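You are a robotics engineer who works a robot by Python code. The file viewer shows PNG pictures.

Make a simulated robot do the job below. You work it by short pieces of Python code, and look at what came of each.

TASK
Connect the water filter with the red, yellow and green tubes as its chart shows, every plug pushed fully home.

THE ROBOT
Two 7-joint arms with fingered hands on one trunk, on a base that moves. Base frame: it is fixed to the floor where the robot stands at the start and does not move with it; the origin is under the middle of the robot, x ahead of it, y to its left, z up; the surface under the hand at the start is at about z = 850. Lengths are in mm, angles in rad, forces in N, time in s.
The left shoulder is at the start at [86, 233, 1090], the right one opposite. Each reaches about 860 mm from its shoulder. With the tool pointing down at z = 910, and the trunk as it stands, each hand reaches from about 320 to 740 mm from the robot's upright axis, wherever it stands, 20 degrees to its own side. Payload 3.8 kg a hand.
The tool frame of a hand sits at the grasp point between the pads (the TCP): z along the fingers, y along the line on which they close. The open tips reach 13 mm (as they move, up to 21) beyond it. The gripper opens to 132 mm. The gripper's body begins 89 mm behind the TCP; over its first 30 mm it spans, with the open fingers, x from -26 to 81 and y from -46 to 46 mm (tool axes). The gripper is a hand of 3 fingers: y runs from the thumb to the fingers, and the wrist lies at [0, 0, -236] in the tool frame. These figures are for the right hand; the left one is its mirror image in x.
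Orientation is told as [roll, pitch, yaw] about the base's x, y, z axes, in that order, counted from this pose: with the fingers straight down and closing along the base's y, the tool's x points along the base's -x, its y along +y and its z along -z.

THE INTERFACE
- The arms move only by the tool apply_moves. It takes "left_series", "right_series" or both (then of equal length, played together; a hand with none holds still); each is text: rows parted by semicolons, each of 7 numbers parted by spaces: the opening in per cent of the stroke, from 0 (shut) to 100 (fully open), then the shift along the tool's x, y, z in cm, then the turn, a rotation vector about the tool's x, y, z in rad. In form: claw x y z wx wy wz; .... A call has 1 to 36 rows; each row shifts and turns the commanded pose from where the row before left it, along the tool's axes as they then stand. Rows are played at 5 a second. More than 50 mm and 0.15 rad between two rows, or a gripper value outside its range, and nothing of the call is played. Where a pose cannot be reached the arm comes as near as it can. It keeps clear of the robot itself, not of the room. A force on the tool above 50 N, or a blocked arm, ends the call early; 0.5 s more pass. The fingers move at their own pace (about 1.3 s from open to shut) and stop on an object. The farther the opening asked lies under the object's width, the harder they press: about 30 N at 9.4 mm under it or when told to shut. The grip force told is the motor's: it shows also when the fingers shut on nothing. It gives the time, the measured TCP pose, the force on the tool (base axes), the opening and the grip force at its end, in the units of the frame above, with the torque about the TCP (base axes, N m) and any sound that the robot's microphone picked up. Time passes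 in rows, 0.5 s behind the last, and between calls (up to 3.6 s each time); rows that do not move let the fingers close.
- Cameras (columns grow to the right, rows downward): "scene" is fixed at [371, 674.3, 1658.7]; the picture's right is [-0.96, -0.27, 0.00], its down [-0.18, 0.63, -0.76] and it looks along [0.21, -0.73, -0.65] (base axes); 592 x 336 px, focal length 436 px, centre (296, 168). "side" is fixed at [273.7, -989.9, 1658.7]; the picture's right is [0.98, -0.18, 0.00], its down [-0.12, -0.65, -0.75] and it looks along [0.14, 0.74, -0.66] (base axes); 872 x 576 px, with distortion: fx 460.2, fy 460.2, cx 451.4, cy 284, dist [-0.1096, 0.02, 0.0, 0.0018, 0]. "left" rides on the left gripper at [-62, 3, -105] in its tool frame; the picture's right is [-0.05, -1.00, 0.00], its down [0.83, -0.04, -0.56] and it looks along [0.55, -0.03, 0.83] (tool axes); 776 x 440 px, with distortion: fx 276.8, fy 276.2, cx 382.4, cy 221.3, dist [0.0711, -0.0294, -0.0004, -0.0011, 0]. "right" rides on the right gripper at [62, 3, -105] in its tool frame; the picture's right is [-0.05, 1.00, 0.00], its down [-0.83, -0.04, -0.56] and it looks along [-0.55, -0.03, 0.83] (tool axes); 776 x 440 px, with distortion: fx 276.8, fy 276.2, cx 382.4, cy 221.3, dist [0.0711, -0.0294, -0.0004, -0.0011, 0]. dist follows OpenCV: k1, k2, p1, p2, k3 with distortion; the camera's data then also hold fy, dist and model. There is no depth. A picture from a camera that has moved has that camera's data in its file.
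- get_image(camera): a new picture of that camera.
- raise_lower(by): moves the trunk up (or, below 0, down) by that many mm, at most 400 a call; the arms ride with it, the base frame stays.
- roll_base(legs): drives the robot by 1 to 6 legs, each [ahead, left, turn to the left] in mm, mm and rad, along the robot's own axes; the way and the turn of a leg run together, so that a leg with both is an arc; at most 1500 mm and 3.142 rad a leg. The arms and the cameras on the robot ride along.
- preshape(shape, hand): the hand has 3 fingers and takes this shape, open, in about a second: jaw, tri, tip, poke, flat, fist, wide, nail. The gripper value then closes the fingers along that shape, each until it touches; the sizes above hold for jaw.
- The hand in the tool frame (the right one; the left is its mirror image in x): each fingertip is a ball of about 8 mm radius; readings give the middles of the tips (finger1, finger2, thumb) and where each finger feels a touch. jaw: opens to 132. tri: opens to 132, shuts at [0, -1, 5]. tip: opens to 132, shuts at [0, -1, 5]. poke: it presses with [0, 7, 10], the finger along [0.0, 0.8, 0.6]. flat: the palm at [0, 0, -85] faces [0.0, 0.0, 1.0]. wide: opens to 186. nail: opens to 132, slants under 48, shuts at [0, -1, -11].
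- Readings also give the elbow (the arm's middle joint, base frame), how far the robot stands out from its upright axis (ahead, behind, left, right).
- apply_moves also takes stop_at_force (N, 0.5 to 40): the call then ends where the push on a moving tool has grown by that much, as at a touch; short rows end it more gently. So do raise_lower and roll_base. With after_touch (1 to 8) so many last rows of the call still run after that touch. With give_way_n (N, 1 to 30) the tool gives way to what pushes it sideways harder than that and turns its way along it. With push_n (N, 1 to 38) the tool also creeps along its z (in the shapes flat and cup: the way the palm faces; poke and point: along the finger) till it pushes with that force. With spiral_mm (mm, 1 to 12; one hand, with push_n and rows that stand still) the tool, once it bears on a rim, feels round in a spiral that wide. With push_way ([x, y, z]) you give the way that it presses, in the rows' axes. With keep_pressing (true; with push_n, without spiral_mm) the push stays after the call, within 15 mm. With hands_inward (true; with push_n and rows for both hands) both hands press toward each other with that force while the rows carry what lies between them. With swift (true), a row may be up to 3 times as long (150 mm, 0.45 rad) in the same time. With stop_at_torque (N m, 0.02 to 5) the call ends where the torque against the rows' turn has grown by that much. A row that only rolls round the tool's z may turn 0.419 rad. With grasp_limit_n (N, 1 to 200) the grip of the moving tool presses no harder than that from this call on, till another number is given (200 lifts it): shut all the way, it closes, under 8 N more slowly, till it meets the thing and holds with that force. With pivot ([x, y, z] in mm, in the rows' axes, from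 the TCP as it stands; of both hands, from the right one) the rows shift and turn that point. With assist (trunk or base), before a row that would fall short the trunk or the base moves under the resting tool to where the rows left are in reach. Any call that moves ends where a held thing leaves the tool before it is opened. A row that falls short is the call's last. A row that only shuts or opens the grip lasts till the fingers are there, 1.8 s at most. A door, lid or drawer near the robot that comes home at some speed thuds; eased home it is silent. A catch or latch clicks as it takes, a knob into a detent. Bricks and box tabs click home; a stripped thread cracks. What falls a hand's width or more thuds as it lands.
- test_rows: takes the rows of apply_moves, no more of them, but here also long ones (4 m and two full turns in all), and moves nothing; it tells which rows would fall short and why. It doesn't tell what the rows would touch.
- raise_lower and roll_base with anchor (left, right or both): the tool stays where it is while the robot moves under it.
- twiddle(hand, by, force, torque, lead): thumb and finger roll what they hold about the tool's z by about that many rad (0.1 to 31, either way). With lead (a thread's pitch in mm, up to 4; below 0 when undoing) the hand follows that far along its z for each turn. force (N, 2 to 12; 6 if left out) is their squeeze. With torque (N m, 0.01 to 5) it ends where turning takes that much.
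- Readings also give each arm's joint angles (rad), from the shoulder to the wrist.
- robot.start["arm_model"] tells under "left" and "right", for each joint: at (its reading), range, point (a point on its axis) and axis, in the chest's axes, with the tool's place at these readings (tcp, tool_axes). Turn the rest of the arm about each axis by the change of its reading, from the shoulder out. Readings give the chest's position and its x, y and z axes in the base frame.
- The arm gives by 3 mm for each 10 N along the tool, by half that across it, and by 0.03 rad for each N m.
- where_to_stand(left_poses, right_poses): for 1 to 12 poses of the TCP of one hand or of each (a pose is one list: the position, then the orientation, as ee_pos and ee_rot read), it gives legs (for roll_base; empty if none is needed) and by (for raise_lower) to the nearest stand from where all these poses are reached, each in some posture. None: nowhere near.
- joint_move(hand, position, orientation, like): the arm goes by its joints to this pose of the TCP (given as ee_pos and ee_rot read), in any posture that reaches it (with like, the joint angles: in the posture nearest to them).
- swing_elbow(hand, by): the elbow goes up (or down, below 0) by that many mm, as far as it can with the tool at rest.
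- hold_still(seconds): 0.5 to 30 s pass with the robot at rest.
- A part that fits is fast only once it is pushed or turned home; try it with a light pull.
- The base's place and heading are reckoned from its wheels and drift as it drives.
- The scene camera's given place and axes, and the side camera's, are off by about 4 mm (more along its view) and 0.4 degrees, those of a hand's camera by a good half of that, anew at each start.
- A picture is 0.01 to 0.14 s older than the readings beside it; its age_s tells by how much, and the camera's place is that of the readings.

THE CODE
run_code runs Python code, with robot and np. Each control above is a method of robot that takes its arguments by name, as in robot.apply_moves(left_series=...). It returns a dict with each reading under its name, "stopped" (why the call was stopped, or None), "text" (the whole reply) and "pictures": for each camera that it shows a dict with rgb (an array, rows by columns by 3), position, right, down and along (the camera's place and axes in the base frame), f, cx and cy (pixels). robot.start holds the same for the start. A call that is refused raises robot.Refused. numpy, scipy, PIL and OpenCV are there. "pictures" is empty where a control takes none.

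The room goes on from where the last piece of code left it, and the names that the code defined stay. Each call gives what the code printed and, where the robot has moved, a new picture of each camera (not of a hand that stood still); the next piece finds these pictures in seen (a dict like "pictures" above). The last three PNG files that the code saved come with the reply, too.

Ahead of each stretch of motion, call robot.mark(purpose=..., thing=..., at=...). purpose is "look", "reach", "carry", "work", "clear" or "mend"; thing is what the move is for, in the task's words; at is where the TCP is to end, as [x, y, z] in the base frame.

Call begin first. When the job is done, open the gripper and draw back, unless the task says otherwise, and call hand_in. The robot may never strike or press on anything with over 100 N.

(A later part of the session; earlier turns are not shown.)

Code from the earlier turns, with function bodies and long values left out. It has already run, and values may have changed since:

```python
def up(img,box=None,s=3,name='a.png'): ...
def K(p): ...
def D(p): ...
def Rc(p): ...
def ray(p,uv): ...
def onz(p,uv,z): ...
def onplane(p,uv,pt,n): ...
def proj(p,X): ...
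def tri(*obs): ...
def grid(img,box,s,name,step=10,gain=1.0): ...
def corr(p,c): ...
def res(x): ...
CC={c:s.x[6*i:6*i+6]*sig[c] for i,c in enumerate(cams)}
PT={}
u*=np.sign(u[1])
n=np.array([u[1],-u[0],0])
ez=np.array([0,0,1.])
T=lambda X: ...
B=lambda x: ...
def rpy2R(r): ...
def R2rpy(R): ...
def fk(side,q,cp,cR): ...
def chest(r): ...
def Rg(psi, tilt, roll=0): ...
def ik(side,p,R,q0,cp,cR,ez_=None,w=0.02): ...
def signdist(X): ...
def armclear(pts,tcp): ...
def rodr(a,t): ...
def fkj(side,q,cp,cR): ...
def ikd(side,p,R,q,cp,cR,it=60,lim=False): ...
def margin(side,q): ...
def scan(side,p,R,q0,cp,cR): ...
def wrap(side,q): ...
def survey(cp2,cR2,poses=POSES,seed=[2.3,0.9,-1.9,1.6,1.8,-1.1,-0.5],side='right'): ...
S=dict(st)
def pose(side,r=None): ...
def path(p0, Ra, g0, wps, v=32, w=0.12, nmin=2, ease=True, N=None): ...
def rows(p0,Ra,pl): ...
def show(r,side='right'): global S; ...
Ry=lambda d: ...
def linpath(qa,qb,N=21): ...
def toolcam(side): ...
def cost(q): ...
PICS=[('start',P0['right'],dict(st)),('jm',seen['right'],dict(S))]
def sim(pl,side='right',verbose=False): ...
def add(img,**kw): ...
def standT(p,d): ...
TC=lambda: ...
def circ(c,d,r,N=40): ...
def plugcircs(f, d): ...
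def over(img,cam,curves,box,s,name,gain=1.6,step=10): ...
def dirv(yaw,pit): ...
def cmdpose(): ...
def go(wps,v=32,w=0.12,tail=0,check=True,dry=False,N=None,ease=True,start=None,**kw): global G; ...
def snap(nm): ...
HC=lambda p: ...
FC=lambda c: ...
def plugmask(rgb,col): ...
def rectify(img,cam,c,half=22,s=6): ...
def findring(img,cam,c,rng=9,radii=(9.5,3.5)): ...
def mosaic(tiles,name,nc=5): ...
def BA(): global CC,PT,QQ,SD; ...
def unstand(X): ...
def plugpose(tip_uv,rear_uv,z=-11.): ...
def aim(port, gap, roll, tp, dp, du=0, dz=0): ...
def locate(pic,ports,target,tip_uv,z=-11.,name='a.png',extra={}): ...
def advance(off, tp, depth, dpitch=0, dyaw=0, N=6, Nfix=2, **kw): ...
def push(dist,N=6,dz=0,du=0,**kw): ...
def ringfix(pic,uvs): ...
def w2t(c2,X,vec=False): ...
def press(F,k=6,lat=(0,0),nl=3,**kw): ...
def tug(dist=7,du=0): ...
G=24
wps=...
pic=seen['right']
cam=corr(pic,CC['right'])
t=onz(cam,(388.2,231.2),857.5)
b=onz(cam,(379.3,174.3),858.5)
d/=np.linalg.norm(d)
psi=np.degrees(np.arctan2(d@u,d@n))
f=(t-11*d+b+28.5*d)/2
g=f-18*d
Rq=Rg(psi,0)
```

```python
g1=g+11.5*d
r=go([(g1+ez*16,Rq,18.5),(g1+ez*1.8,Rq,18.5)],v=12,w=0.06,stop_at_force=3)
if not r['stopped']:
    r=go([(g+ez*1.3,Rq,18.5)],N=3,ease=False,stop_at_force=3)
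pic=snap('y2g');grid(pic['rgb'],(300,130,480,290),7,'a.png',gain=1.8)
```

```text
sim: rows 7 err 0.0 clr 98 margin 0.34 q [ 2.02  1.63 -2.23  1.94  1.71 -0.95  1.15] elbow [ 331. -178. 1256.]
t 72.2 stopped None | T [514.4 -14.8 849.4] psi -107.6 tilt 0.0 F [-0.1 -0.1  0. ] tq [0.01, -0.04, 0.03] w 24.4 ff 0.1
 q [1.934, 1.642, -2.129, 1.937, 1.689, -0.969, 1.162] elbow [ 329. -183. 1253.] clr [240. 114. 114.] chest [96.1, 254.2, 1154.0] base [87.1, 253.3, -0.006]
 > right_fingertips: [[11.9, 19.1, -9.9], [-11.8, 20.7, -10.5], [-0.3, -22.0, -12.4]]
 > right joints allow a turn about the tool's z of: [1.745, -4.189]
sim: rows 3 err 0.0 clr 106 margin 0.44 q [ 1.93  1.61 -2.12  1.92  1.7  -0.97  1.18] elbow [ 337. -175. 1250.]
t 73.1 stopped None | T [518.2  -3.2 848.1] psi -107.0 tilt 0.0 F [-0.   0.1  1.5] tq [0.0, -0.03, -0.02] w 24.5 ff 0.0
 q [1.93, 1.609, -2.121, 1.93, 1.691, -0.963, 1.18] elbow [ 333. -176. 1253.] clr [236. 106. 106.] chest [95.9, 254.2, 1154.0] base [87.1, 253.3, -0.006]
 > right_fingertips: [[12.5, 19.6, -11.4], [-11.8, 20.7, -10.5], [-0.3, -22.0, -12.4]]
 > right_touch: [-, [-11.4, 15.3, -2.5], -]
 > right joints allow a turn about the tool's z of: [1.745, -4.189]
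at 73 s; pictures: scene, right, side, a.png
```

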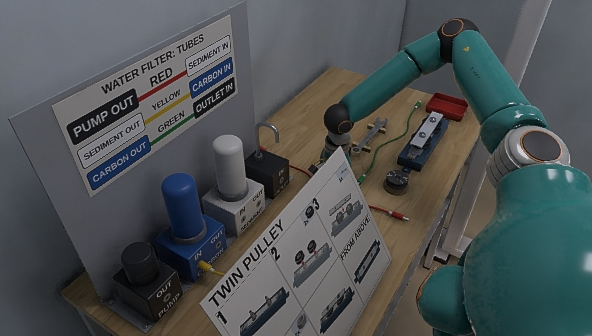

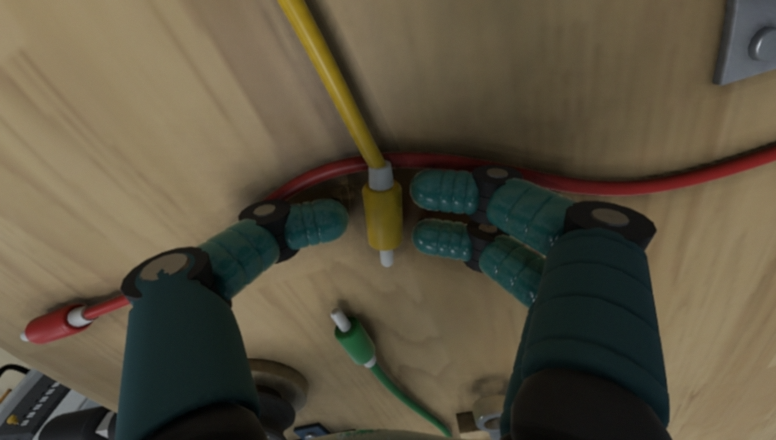

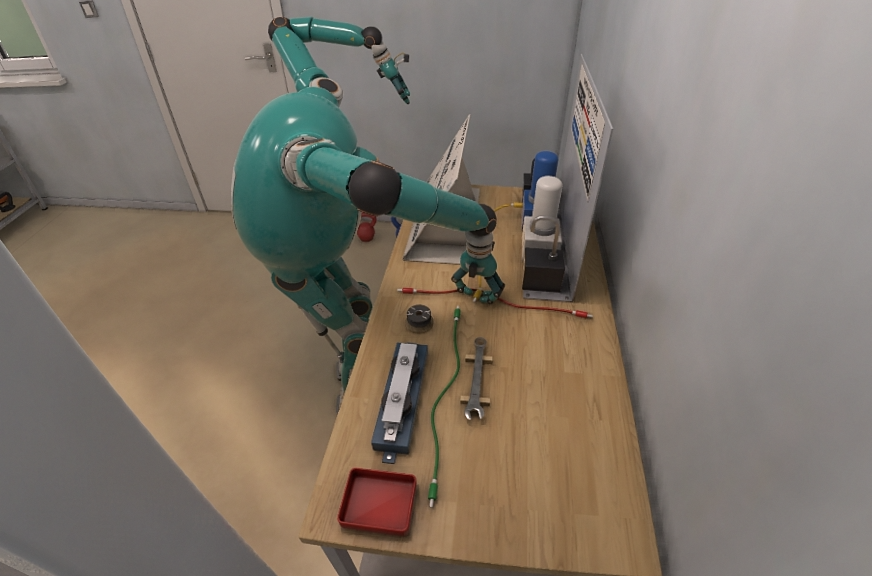

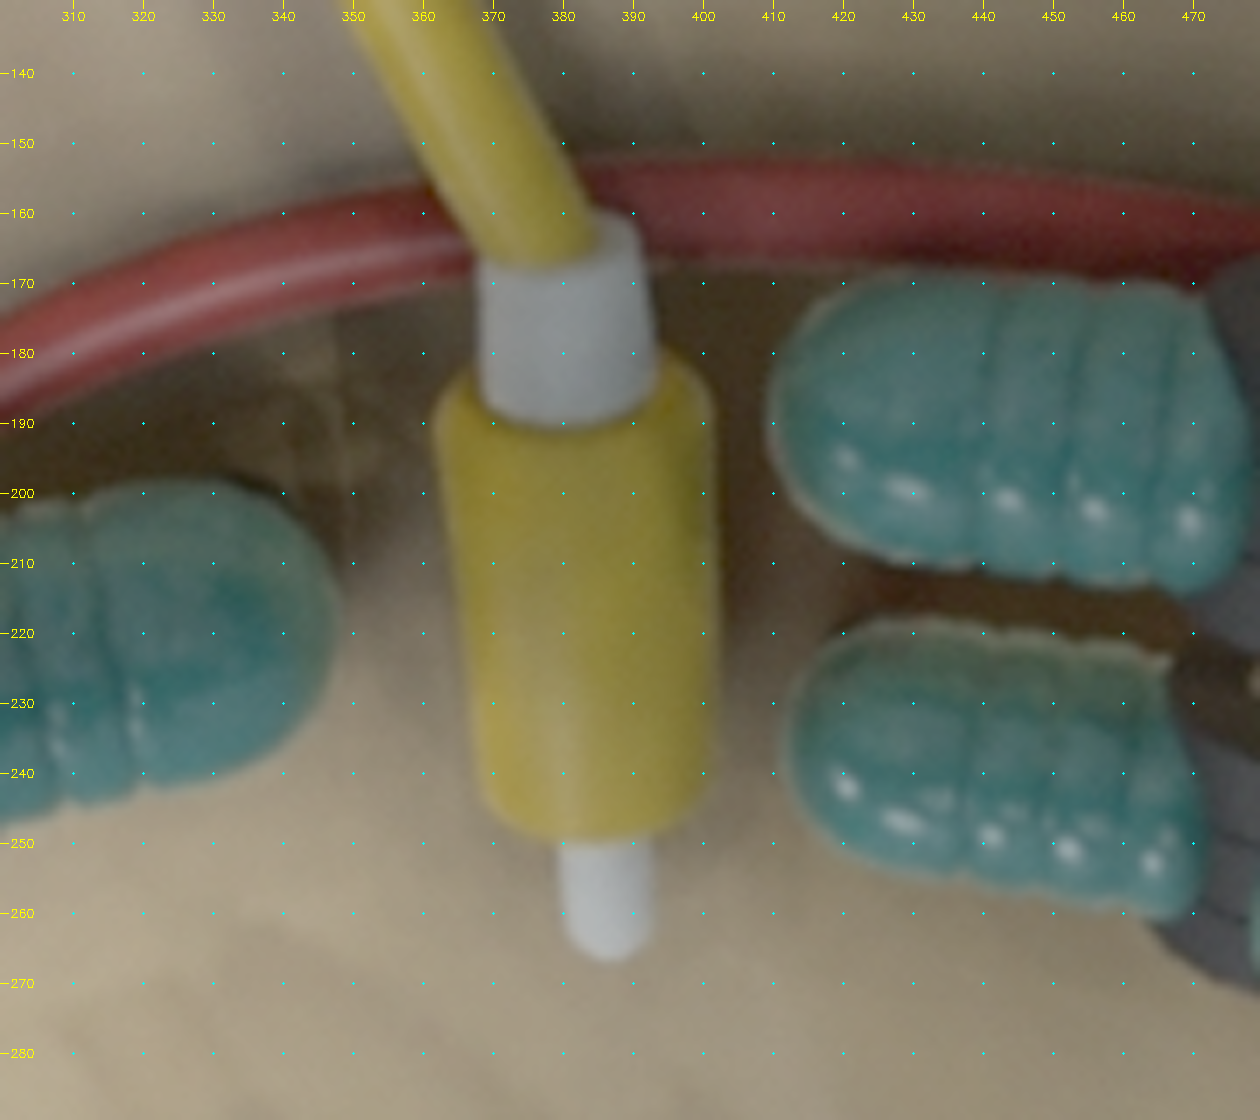

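```python
r=robot.apply_moves(right_series='18.5 0.24 0.04 0 0 0 0; 18.5 0.24 0.04 0 0 0 0; 18.5 0 0 0 0 0 0',push_n=2.5);show(r)
pic=snap('y2g2');grid(pic['rgb'],(300,130,480,290),7,'a.png',gain=1.8)
```

```text
t 74.0 stopped None | T [519.    0.8 847.7] psi -107.0 tilt 0.0 F [-1.  -0.4  2. ] tq [0.03, -0.01, 0.02] w 24.2 ff 0.0
 q [1.927, 1.593, -2.115, 1.922, 1.695, -0.963, 1.187] elbow [ 340. -171. 1252.] clr [235. 104. 104.] chest [95.7, 254.2, 1154.0] base [87.1, 253.3, -0.006]
 > right_fingertips: [[12.5, 19.6, -11.4], [-11.6, 19.9, -11.0], [-0.2, -20.9, -11.9]]
 > right_touch: [-, -, [0.5, -21.0, -3.8]]
 > right joints allow a turn about the tool's z of: [1.745, -4.189]
at 74 s; pictures: scene, right, side, a.png
```

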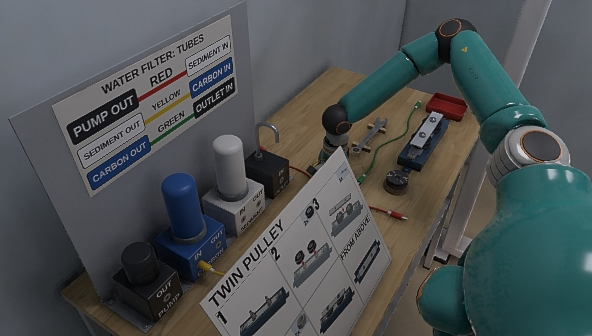

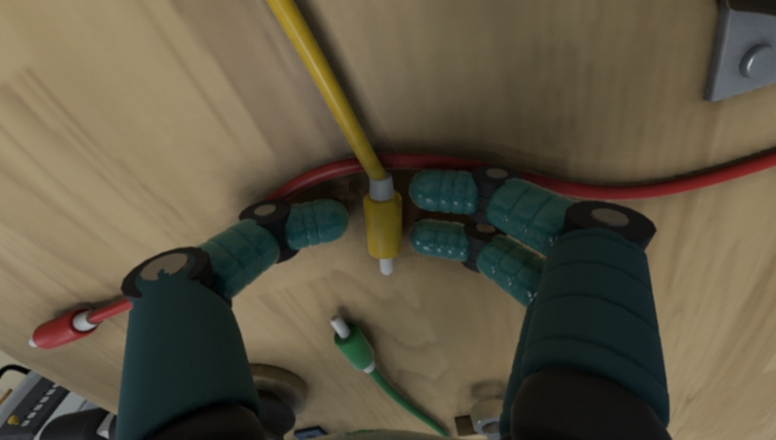

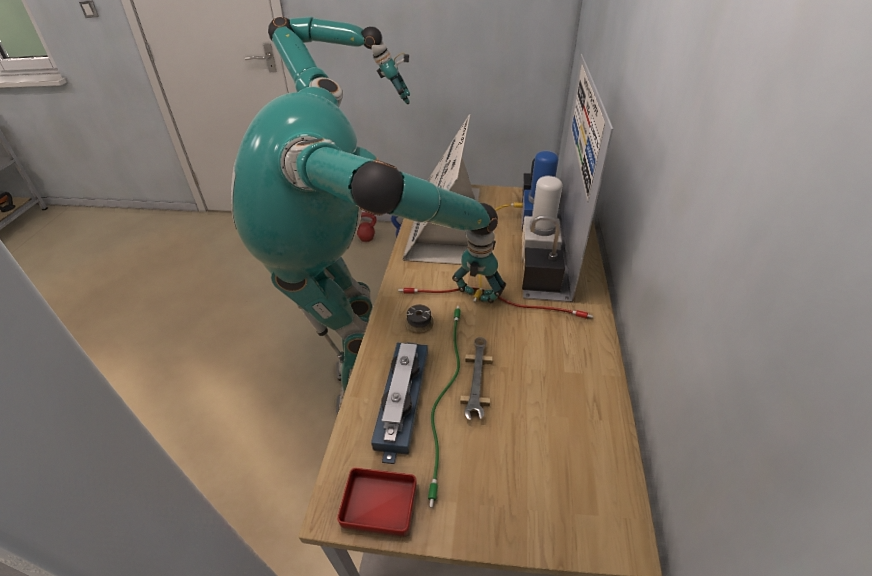

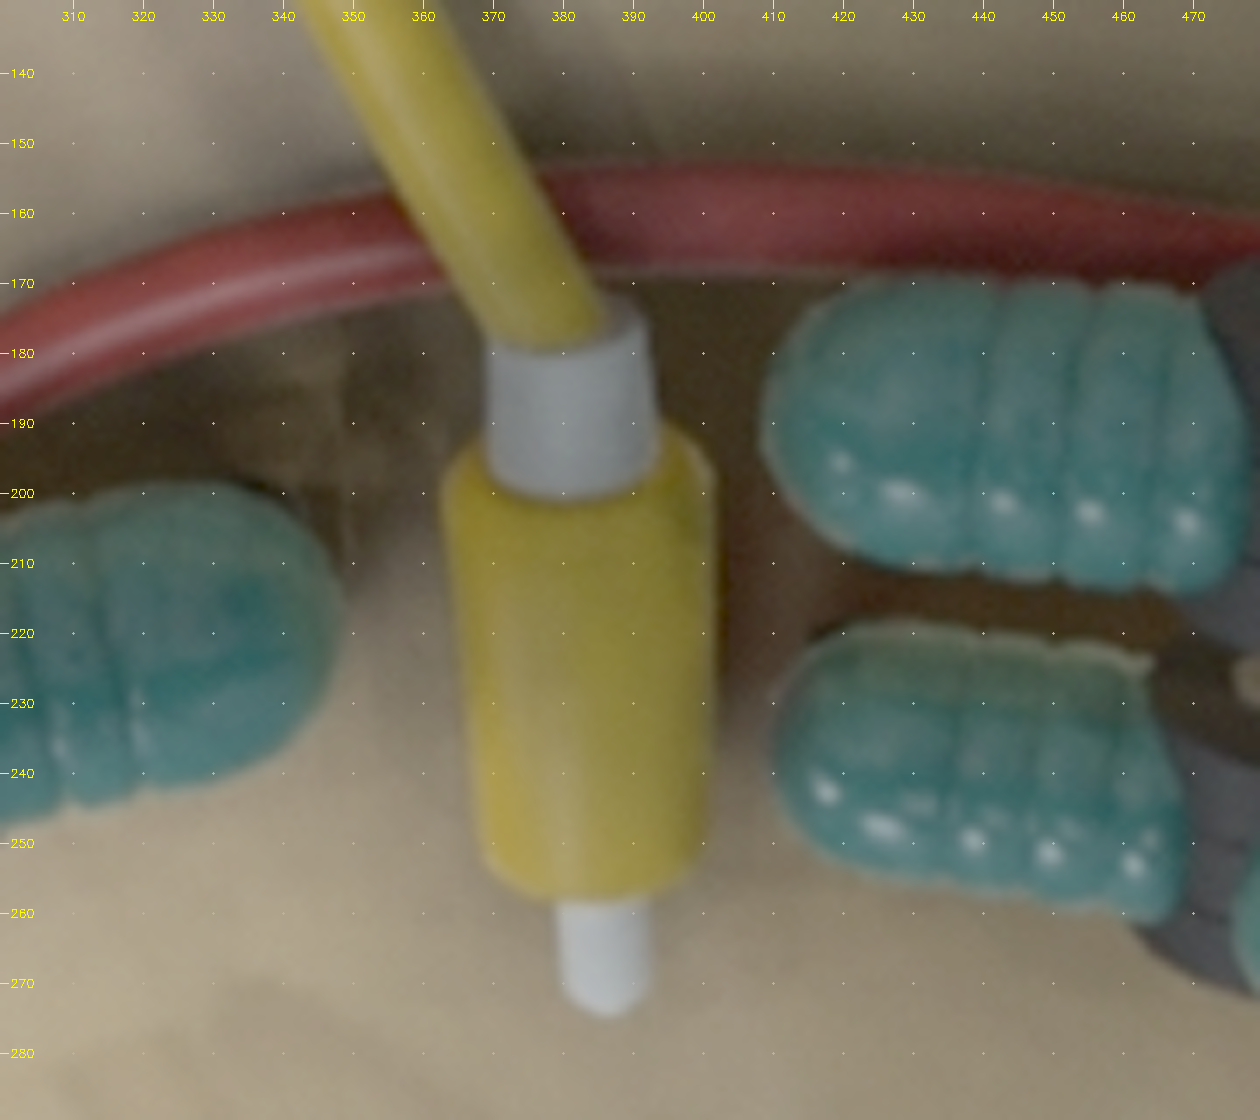

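```python
def shut():
    global G
    r=robot.apply_moves(right_series='0 0 0 0 0 0 0; 0 0 0 0 0 0 0; 0 0 0 0 0 0 0',push_n=3,grasp_limit_n=5);G=0;show(r)
    return r
r=shut()
pic=snap('y2g3');grid(pic['rgb'],(300,130,480,290),7,'a.png',gain=1.8)
```

```text
t 75.1 stopped None | T [520.5   1.  847.8] psi -107.0 tilt 0.0 F [0.  0.6 1.2] tq [0.0, 0.0, 0.02] w 11.6 ff 4.6
 q [1.927, 1.593, -2.115, 1.922, 1.695, -0.962, 1.187] elbow [ 340. -171. 1252.] clr [234. 104. 104.] chest [96.0, 254.2, 1154.0] base [87.1, 253.3, -0.006]
 > right_fingertips: [[12.2, 12.0, -11.3], [-12.1, 12.0, -11.5], [0.1, -16.6, -11.7]]
 > right_touch: [[8.0, 5.1, -11.7], [-11.6, 6.1, -10.5], [-0.6, -10.9, -9.0]]
 > right joints allow a turn about the tool's z of: [1.745, -4.189]
at 75 s; pictures: scene, right, side, a.png
```

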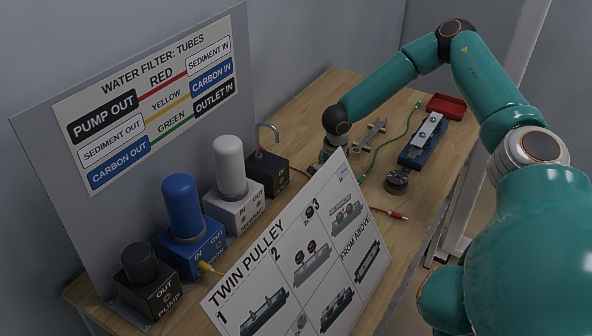

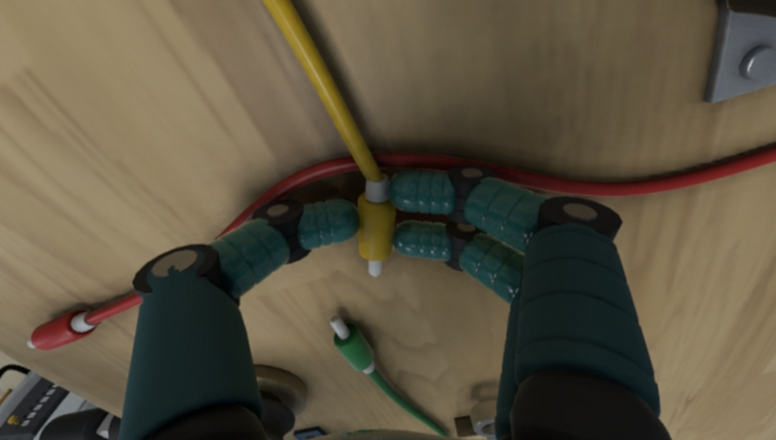

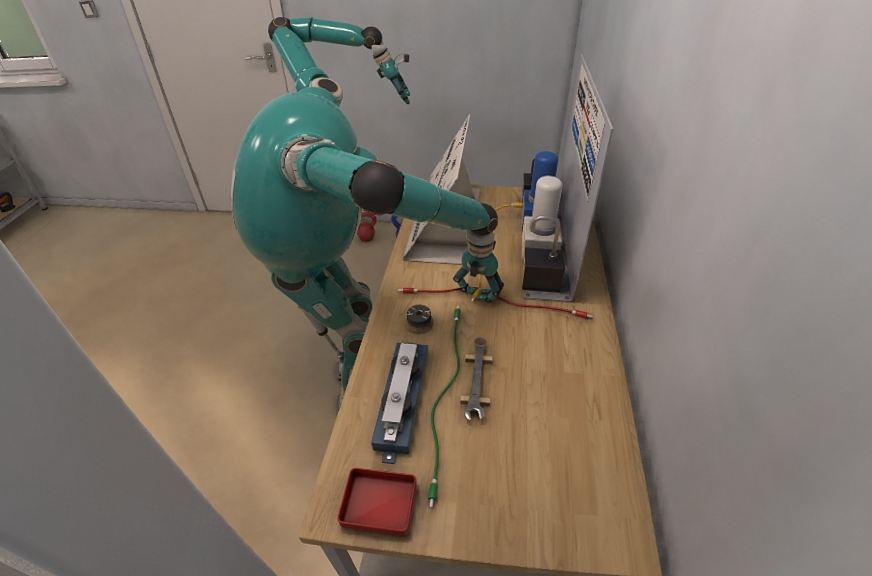

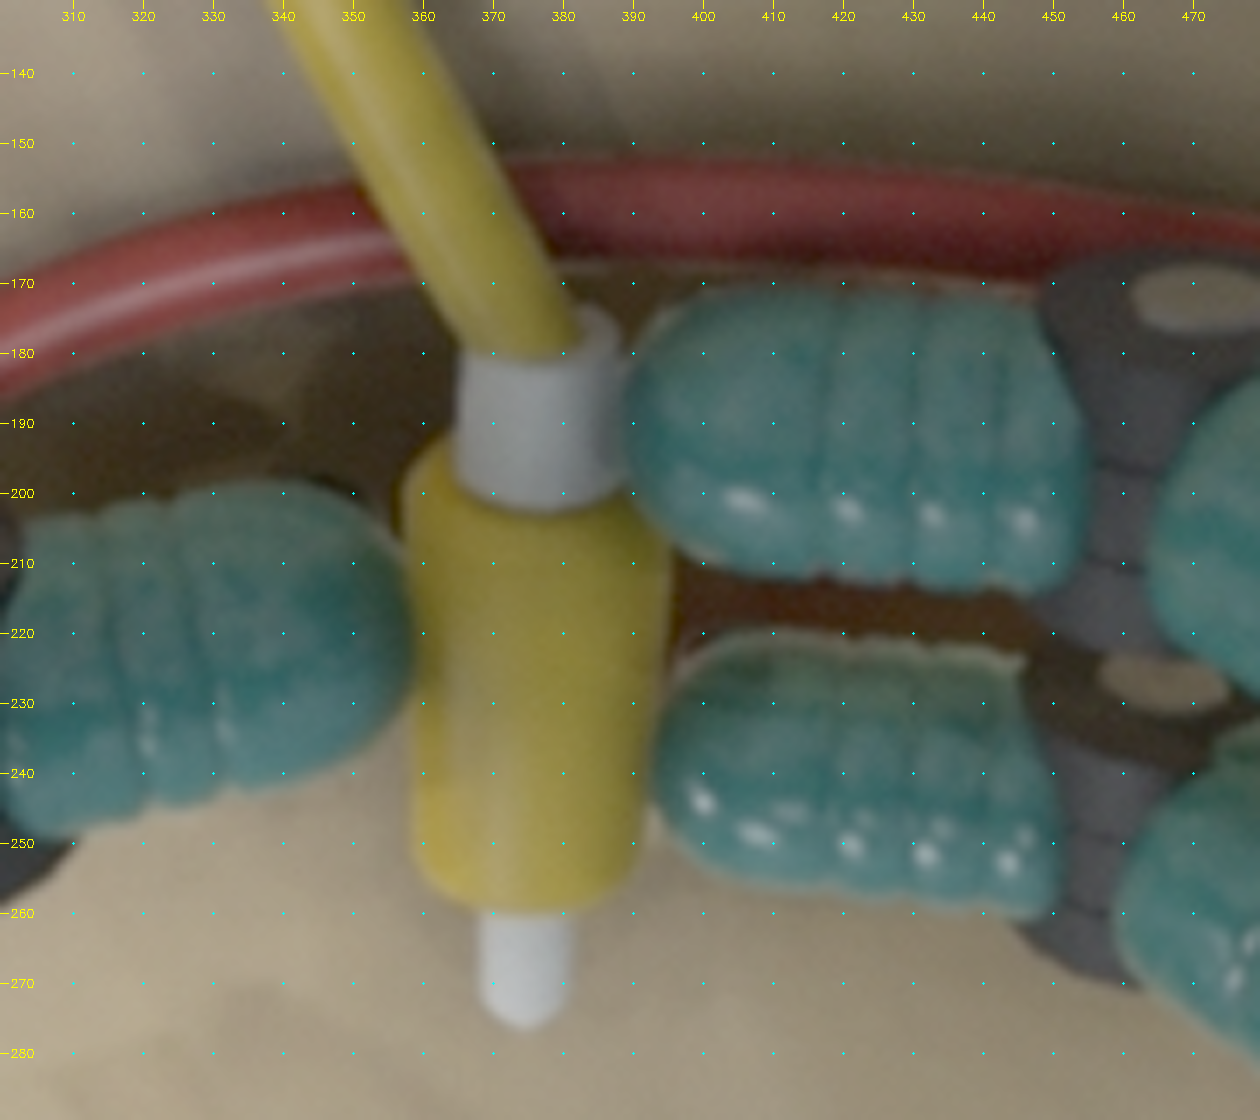

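```python
tp,dp=plugpose((374.4,269.8),(376.3,198))
robot.mark(purpose='carry',thing='second yellow tube plug to SEDIMENT OUT',at=list(B((614,169,882))))
p,R=pose('right')
pa,Ra=aim('sed_out',18,5,tp,dp);print(T(pa))
wps=[(p+ez*3,R,0),(p+ez*22+3*u,Rg(-103,0),0),(B((548,75,892)),Rg(-58,0,2),0),(pa,Ra,0)]
pl=path(p,R,0,[(p,R,0)],N=1)+path(p,R,0,wps[1:],v=16,w=0.13);c,e=sim(pl)
if c>15 and e<2:
    r=robot.apply_moves(right_series=rows(p,R,pl),grasp_limit_n=12);show(r)
```

```text
tip [-29.47  -4.34 -11.  ] rear [  8.83  -0.94 -11.  ] len 38.5 yaw -5.1
[584.43 170.22 883.19]
sim: rows 19 err 0.0 clr 58 margin 0.45 q [ 1.89  1.2  -1.85  1.63  1.87 -1.06 -0.66] elbow [ 418.  -68. 1237.]
t 79.4 stopped None | T [585.7 169.9 881.9] psi 4.9 tilt 0.2 F [-0.  -0.2  0.8] tq [-0.02, -0.01, 0.0] w 8.1 ff 8.0
 q [1.855, 1.192, -1.827, 1.621, 1.861, -1.07, -0.661] elbow [ 420.  -71. 1236.] clr [158.  59. 101.] chest [95.5, 254.1, 1156.8] base [87.1, 253.3, -0.006]
 > right_fingertips: [[11.8, 11.2, -11.1], [-12.2, 11.9, -10.8], [0.5, -14.6, -11.9]]
 > right_touch: [[9.0, 6.6, -12.3], [-10.8, 5.1, -11.8], [-0.5, -7.6, -9.5]]
 > right joints allow a turn about the tool's z of: [3.84, -2.269]
at 79 s; pictures: scene, right, side
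```

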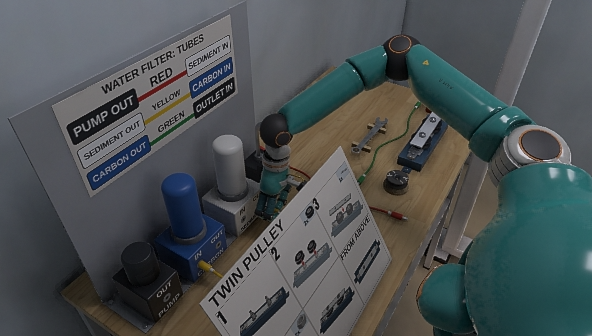

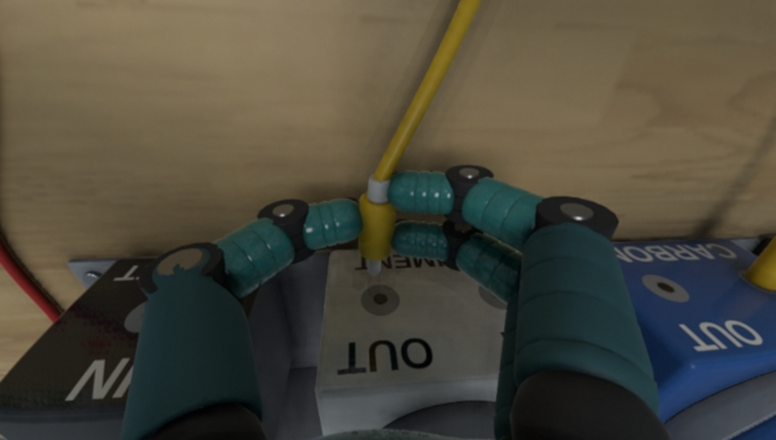

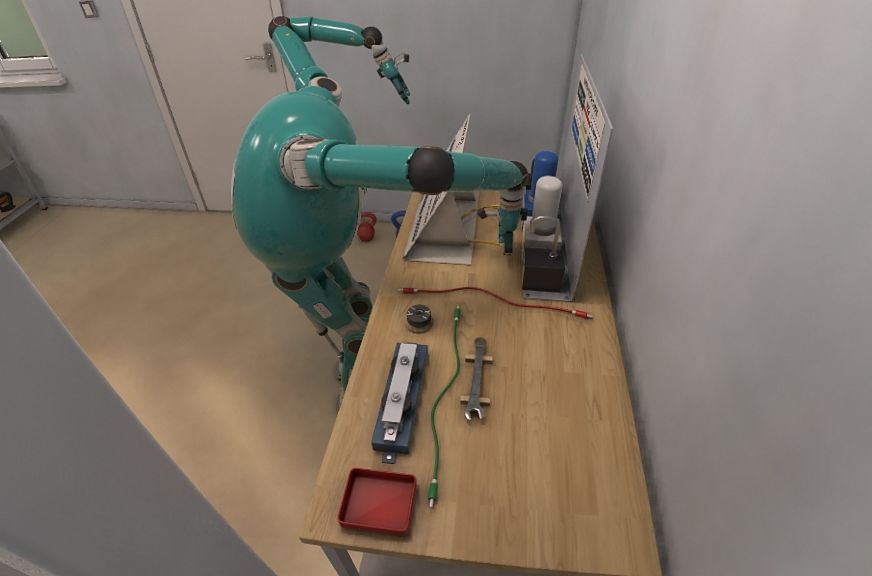

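```python
pic=seen['right'];PICS.append(('d1',pic,dict(S)))
grid(pic['rgb'],(330,160,430,330),7,'b.png',gain=1.8)
off,c2=locate(pic,['sed_out','car_out','outlet_in'],'sed_out',(374,270.5))
print(w2t(c2,n,True))
```

```text
sed_out [379.92 298.66] [ 0.    1.28 -0.21] 2.22 -0.1
car_out [664.95 287.1 ] [-0.    0.95  0.31] 2.17 0.9
outlet_in [151.94 312.53] [-0.    0.61 -0.5 ] 0.78 3.9
res [-0.3  0.1  0.1 -0.2  0.1  0.1] shift [ 0.31 -1.21 -0.06]
tip tool [-29.91  -4.56 -11.  ] port minus tip (n,u,z) [17.19  2.94  2.17]
[-1.   -0.09 -0.  ]
at 79 s; pictures: b.png, a.png
```

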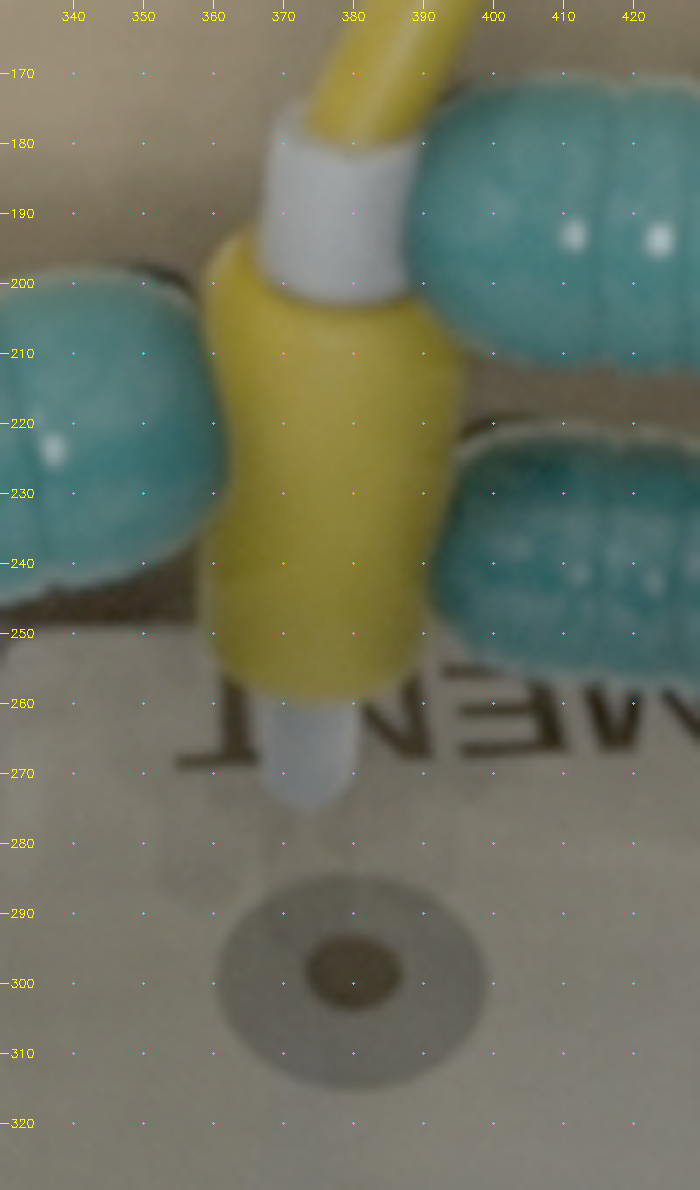

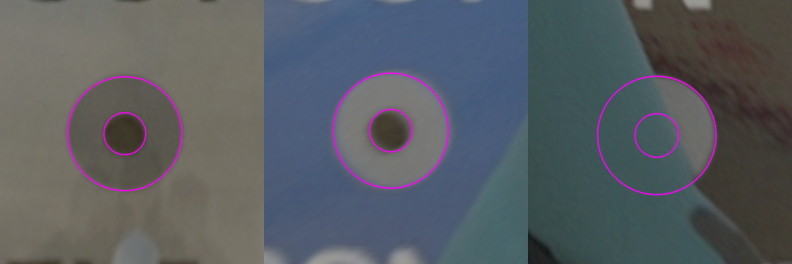

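```python
tp=onplane(TC(),(373.5,269.2),[0,0,-10.6],ez);print(tp)
off=np.array([17.3,3.2,2.6])
robot.mark(purpose='work',thing='second yellow tube plug into SEDIMENT OUT',at=list(B((614,171,884))))
r=advance(off,tp,4,dyaw=1,N=5,Nfix=3,stop_at_force=3)
pic=snap('d2');grid(pic['rgb'],(330,160,430,330),7,'b.png',gain=1.8)
```

```text
[-29.45  -4.77 -10.6 ]
sim: rows 8 err 0.0 clr 60 margin 0.74 q [ 1.85  1.15 -1.81  1.51  1.9  -1.1  -0.75] elbow [ 425.  -57. 1229.]
t 81.8 stopped stopped in row 8 (right hand): the force on the tool changed by as much as was asked; the commanded pose now lies on the row's line, as far along as the tool got | T [604.1 173.  885.1] psi 5.8 tilt 0.4 F [ 1.2 -0.2  0. ] tq [-0.03, -0.01, 0.01] w 7.2 ff 11.1
 q [1.84, 1.155, -1.801, 1.529, 1.885, -1.1, -0.73] elbow [ 424.  -59. 1231.] clr [148.  66. 120.] chest [95.4, 254.2, 1156.8] base [87.1, 253.3, -0.006]
 > right_fingertips: [[11.6, 9.9, -11.2], [-12.0, 9.8, -11.5], [0.5, -14.6, -11.9]]
 > right_touch: [[9.1, 6.9, -12.0], [-11.0, 4.6, -11.2], [-0.4, -8.7, -10.3]]
 > right joints allow a turn about the tool's z of: [4.014, -2.269]
 > stopped in row 8 (right hand): the force on the tool changed by as much as was asked; the commanded pose now lies on the row's line, as far along as the tool got
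moved [18.4   3.09  3.2 ]
at 82 s; pictures: scene, right, side, b.png
```

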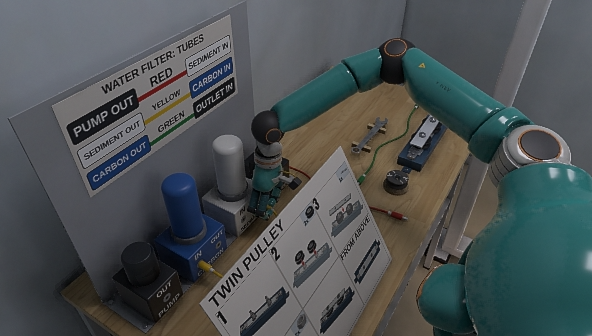

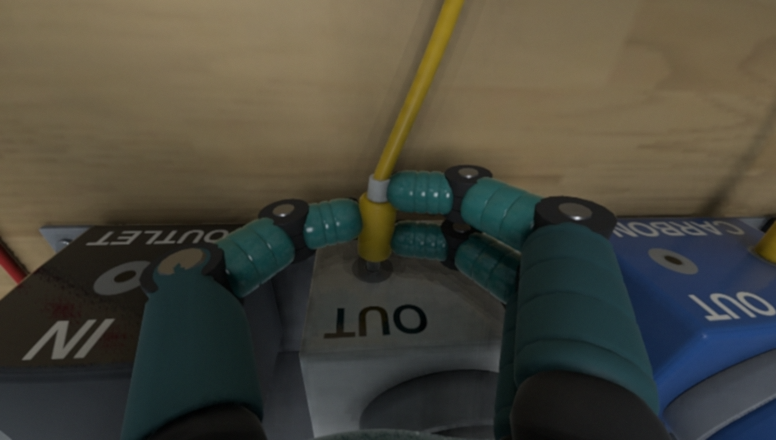

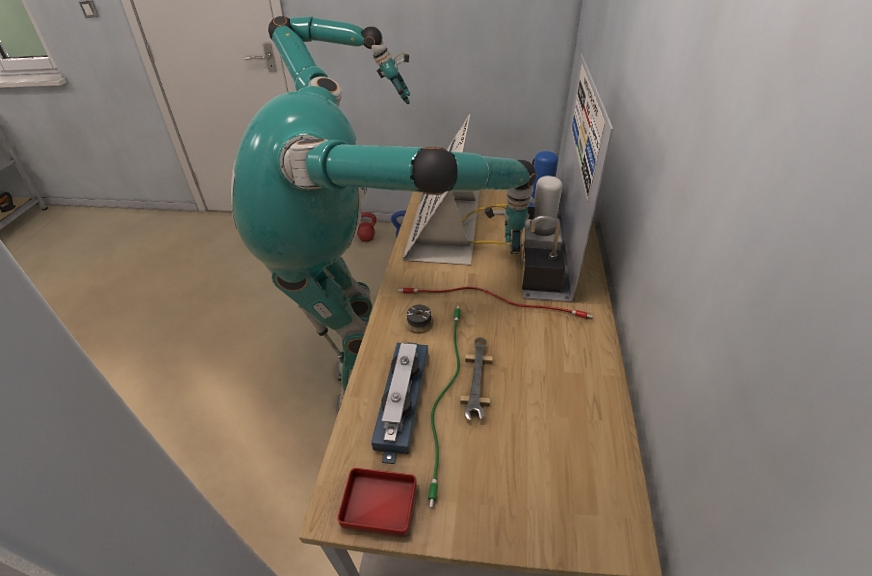

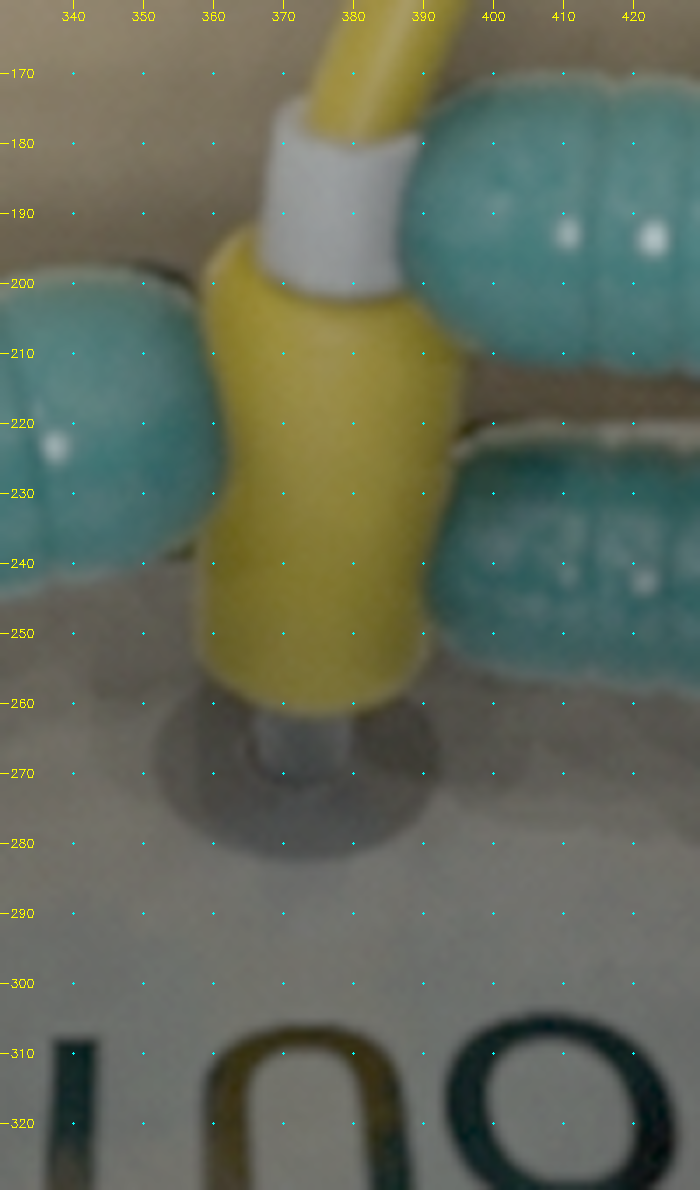

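```python
r=press(21,10,lat=(-2.0,0.0),nl=5,grasp_limit_n=18)
pic=snap('d3');grid(pic['rgb'],(330,160,430,330),7,'b.png',gain=1.8)
```

```text
t 83.9 stopped None | T [614.8 171.8 883.7] psi 6.0 tilt 0.0 F [-20.3   0.5   2.4] tq [-0.09, -0.21, -0.01] w 6.9 ff 17.9
 q [1.822, 1.127, -1.785, 1.454, 1.906, -1.122, -0.784] elbow [ 429.  -55. 1223.] clr [141.  68. 131.] chest [92.8, 255.2, 1156.4] base [87.0, 253.3, -0.006]
 > right_fingertips: [[11.6, 9.9, -11.2], [-11.9, 10.8, -11.4], [-0.2, -14.4, -12.3]]
 > right_touch: [[8.8, 6.8, -11.9], [-12.1, 6.3, -11.4], [-0.4, -7.8, -11.7]]
 > right joints allow a turn about the tool's z of: [4.014, -2.094]
 > heard: snap
moved [10.72 -1.23 -1.4 ]
at 84 s; pictures: scene, right, side, b.png
```

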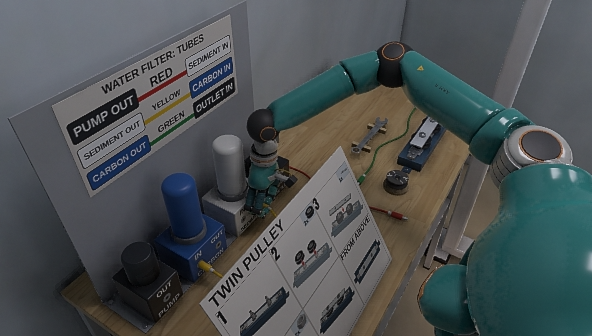

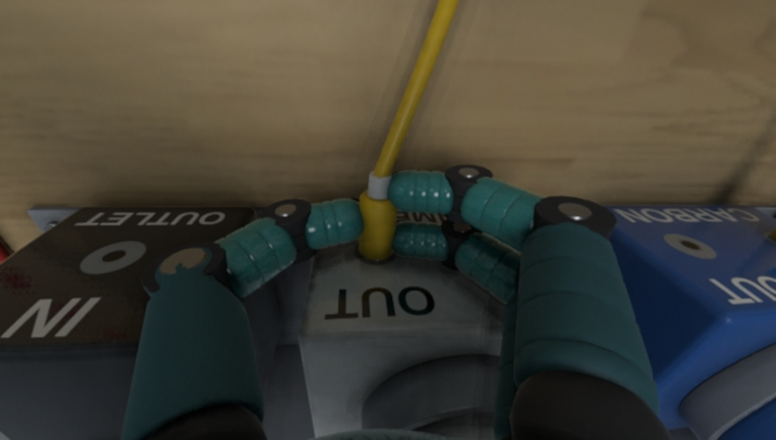

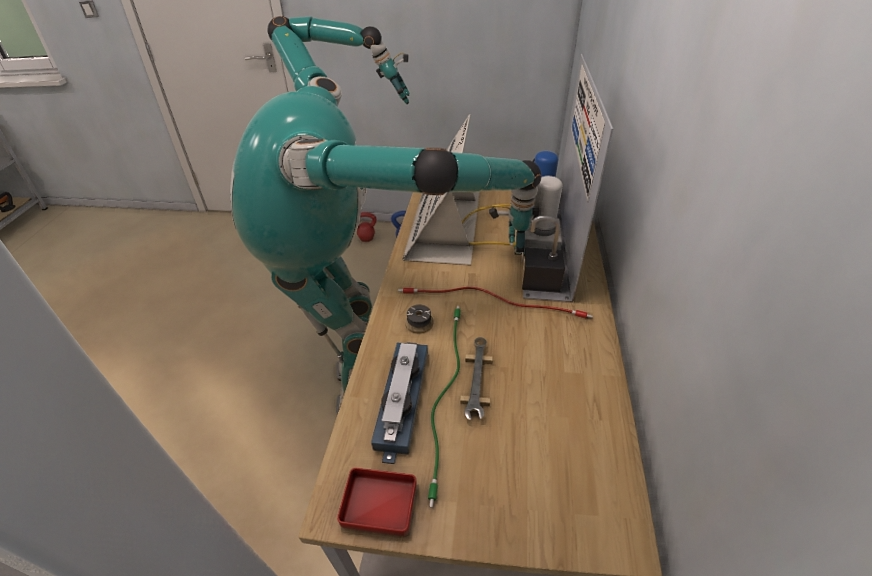

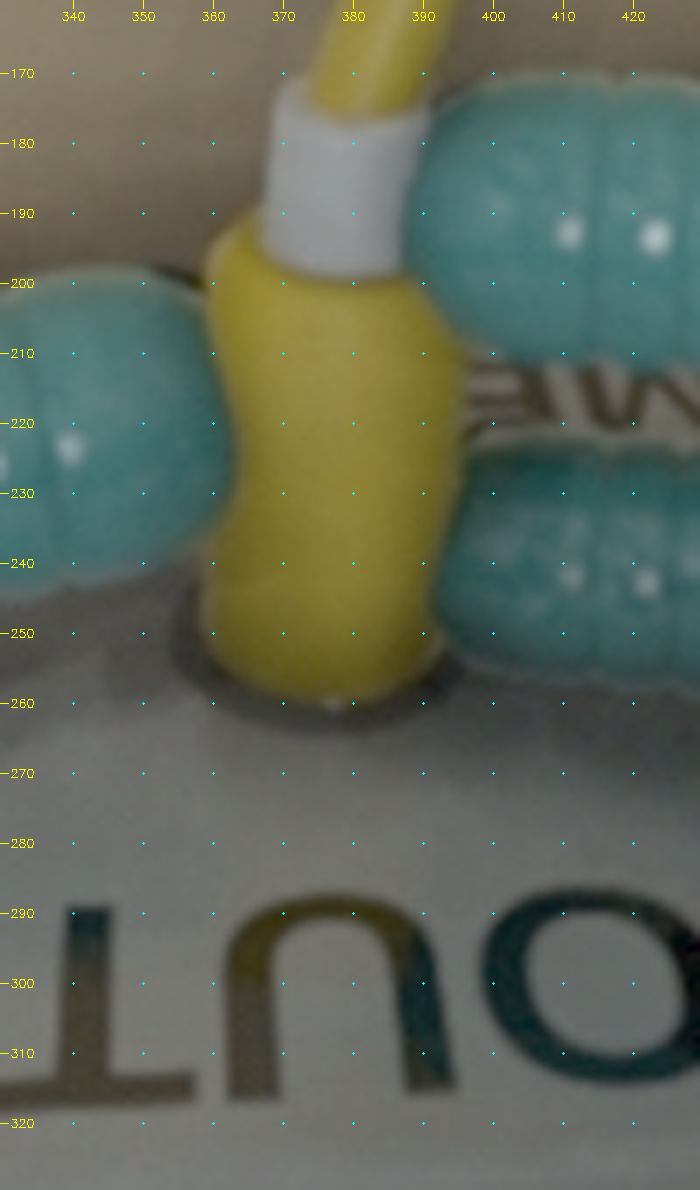

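```python
def release(back=11.5,du=2,op=24):
    global G
    p,R=pose('right');s_=R.T@(-n*back+u*du)/10/3
    r=robot.apply_moves(right_series='; '.join(['0 %.4f %.4f %.4f 0 0 0'%tuple(s_)]*3+['%.1f 0 0 0 0 0 0'%op]));G=op;show(r);return r
robot.mark(purpose='clear',thing='yellow tube plug in SEDIMENT OUT',at=list(B((565,160,940))))
r=release()
pic=snap('d4');grid(pic['rgb'],(340,165,420,285),9,'b.png',gain=1.9)
grid(robot.get_image(camera='side')['pictures']['side']['rgb'],(385,265,605,335),6,'a.png',gain=1.1)
cp,cR=chest(S);cp0=cp-262*u-10*n
for dn,du in [(0,0),(10,0),(0,40),(-10,40),(0,80)]:
    o=scan('right',B((345,-12,847)),Rg(180,0),[1.8,1.3,-1.5,2.2,1.7,-1.4,-2.8],cp0+u*du+n*dn,cR)
    print(dn,du,[(int(t[1][2]),int(t[2]),float(round(t[0][6],2)),float(round(margin('right',t[0]).min(),2))) for t in o[::5]])
for dn,du in [(10,350),(25,350),(25,300),(25,262)]:
    o=scan('right',B((475,-86,847)),Rg(90,0),[1.8,1.3,-1.5,2.0,1.7,-1.4,-2.6],cp0+u*du+n*dn,cR)
    print('G1',dn,du,[(int(t[1][2]),float(round(t[0][6],2)),float(round(margin('right',t[0]).min(),2))) for t in o[::5]])
```

```text
t 85.7 stopped None | T [612.9 172.5 884. ] psi 6.0 tilt 0.0 F [0.2 0.8 0.8] tq [0.02, 0.03, 0.04] w 32.3 ff 0.1
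 q [1.824, 1.134, -1.78, 1.473, 1.897, -1.122, -0.768] elbow [ 424.  -55. 1225.] clr [143.  71. 132.] chest [96.3, 252.9, 1157.2] base [87.1, 253.3, -0.006]
 > right_fingertips: [[12.1, 23.9, -11.4], [-12.4, 24.0, -11.0], [-0.2, -25.3, -12.1]]
 > right joints allow a turn about the tool's z of: [4.014, -2.269]
0 0 [(981, 95, -2.94, 0.04), (1040, 95, -2.85, 0.15), (1099, 95, -2.79, 0.22), (1156, 95, -2.74, 0.22), (1210, 95, -2.7, 0.22), (1262, 95, -2.66, 0.22), (1310, 95, -2.64, 0.23), (1349, 95, -2.63, 0.13)]
10 0 [(978, 95, -2.91, 0.03), (1037, 95, -2.82, 0.19), (1097, 95, -2.75, 0.19), (1155, 95, -2.7, 0.19), (1210, 95, -2.66, 0.19), (1262, 95, -2.62, 0.2), (1311, 95, -2.58, 0.2), (1350, 95, -2.55, 0.14)]
0 40 [(995, 95, -2.98, 0.03), (1054, 95, -2.89, 0.11), (1110, 95, -2.84, 0.14), (1162, 95, -2.79, 0.13), (1211, 95, -2.75, 0.13), (1259, 95, -2.7, 0.14), (1305, 95, -2.65, 0.15), (1345, 95, -2.59, 0.09)]
-10 40 [(1021, 95, -2.97, 0.03), (1079, 95, -2.9, 0.1), (1133, 95, -2.85, 0.15), (1183, 95, -2.81, 0.16), (1231, 95, -2.77, 0.16), (1278, 95, -2.73, 0.17), (1322, 95, -2.69, 0.18)]
0 80 [(1064, 95, -2.97, 0.03), (1116, 95, -2.91, 0.07), (1162, 95, -2.87, 0.06), (1205, 95, -2.83, 0.06), (1247, 95, -2.78, 0.07), (1290, 95, -2.73, 0.07), (1331, 95, -2.65, 0.08)]
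G1 10 350 [(1305, -2.97, 0.04), (1280, -2.84, 0.16), (1266, -2.8, 0.2), (1260, -2.78, 0.22), (1257, -2.77, 0.23), (1255, -2.77, 0.23), (1252, -2.77, 0.24), (1250, -2.76, 0.24), (1246, -2.76, 0.24), (1241, -2.76, 0.09)]
G1 25 350 [(1315, -2.98, 0.03), (1294, -2.85, 0.15), (1279, -2.8, 0.2), (1271, -2.78, 0.23), (1265, -2.76, 0.24), (1260, -2.75, 0.25), (1256, -2.75, 0.25), (1250, -2.74, 0.26), (1242, -2.74, 0.25)]
G1 25 300 [(1337, -2.97, 0.04), (1321, -2.76, 0.24), (1290, -2.62, 0.38), (1267, -2.57, 0.43), (1260, -2.56, 0.44), (1256, -2.56, 0.44), (1254, -2.55, 0.45), (1252, -2.55, 0.45), (1250, -2.55, 0.45), (1248, -2.55, 0.45), (1245, -2.55, 0.22)]
G1 25 262 [(987, -2.57, 0.07), (1051, -2.47, 0.3), (1121, -2.42, 0.5), (1189, -2.4, 0.5), (1226, -2.4, 0.49), (1236, -2.41, 0.47), (1240, -2.41, 0.46), (1242, -2.41, 0.45), (1244, -2.41, 0.45), (1246, -2.41, 0.45), (1248, -2.41, 0.45), (1251, -2.41, 0.22)]
at 86 s; pictures: scene, right, side, b.png, a.png
```

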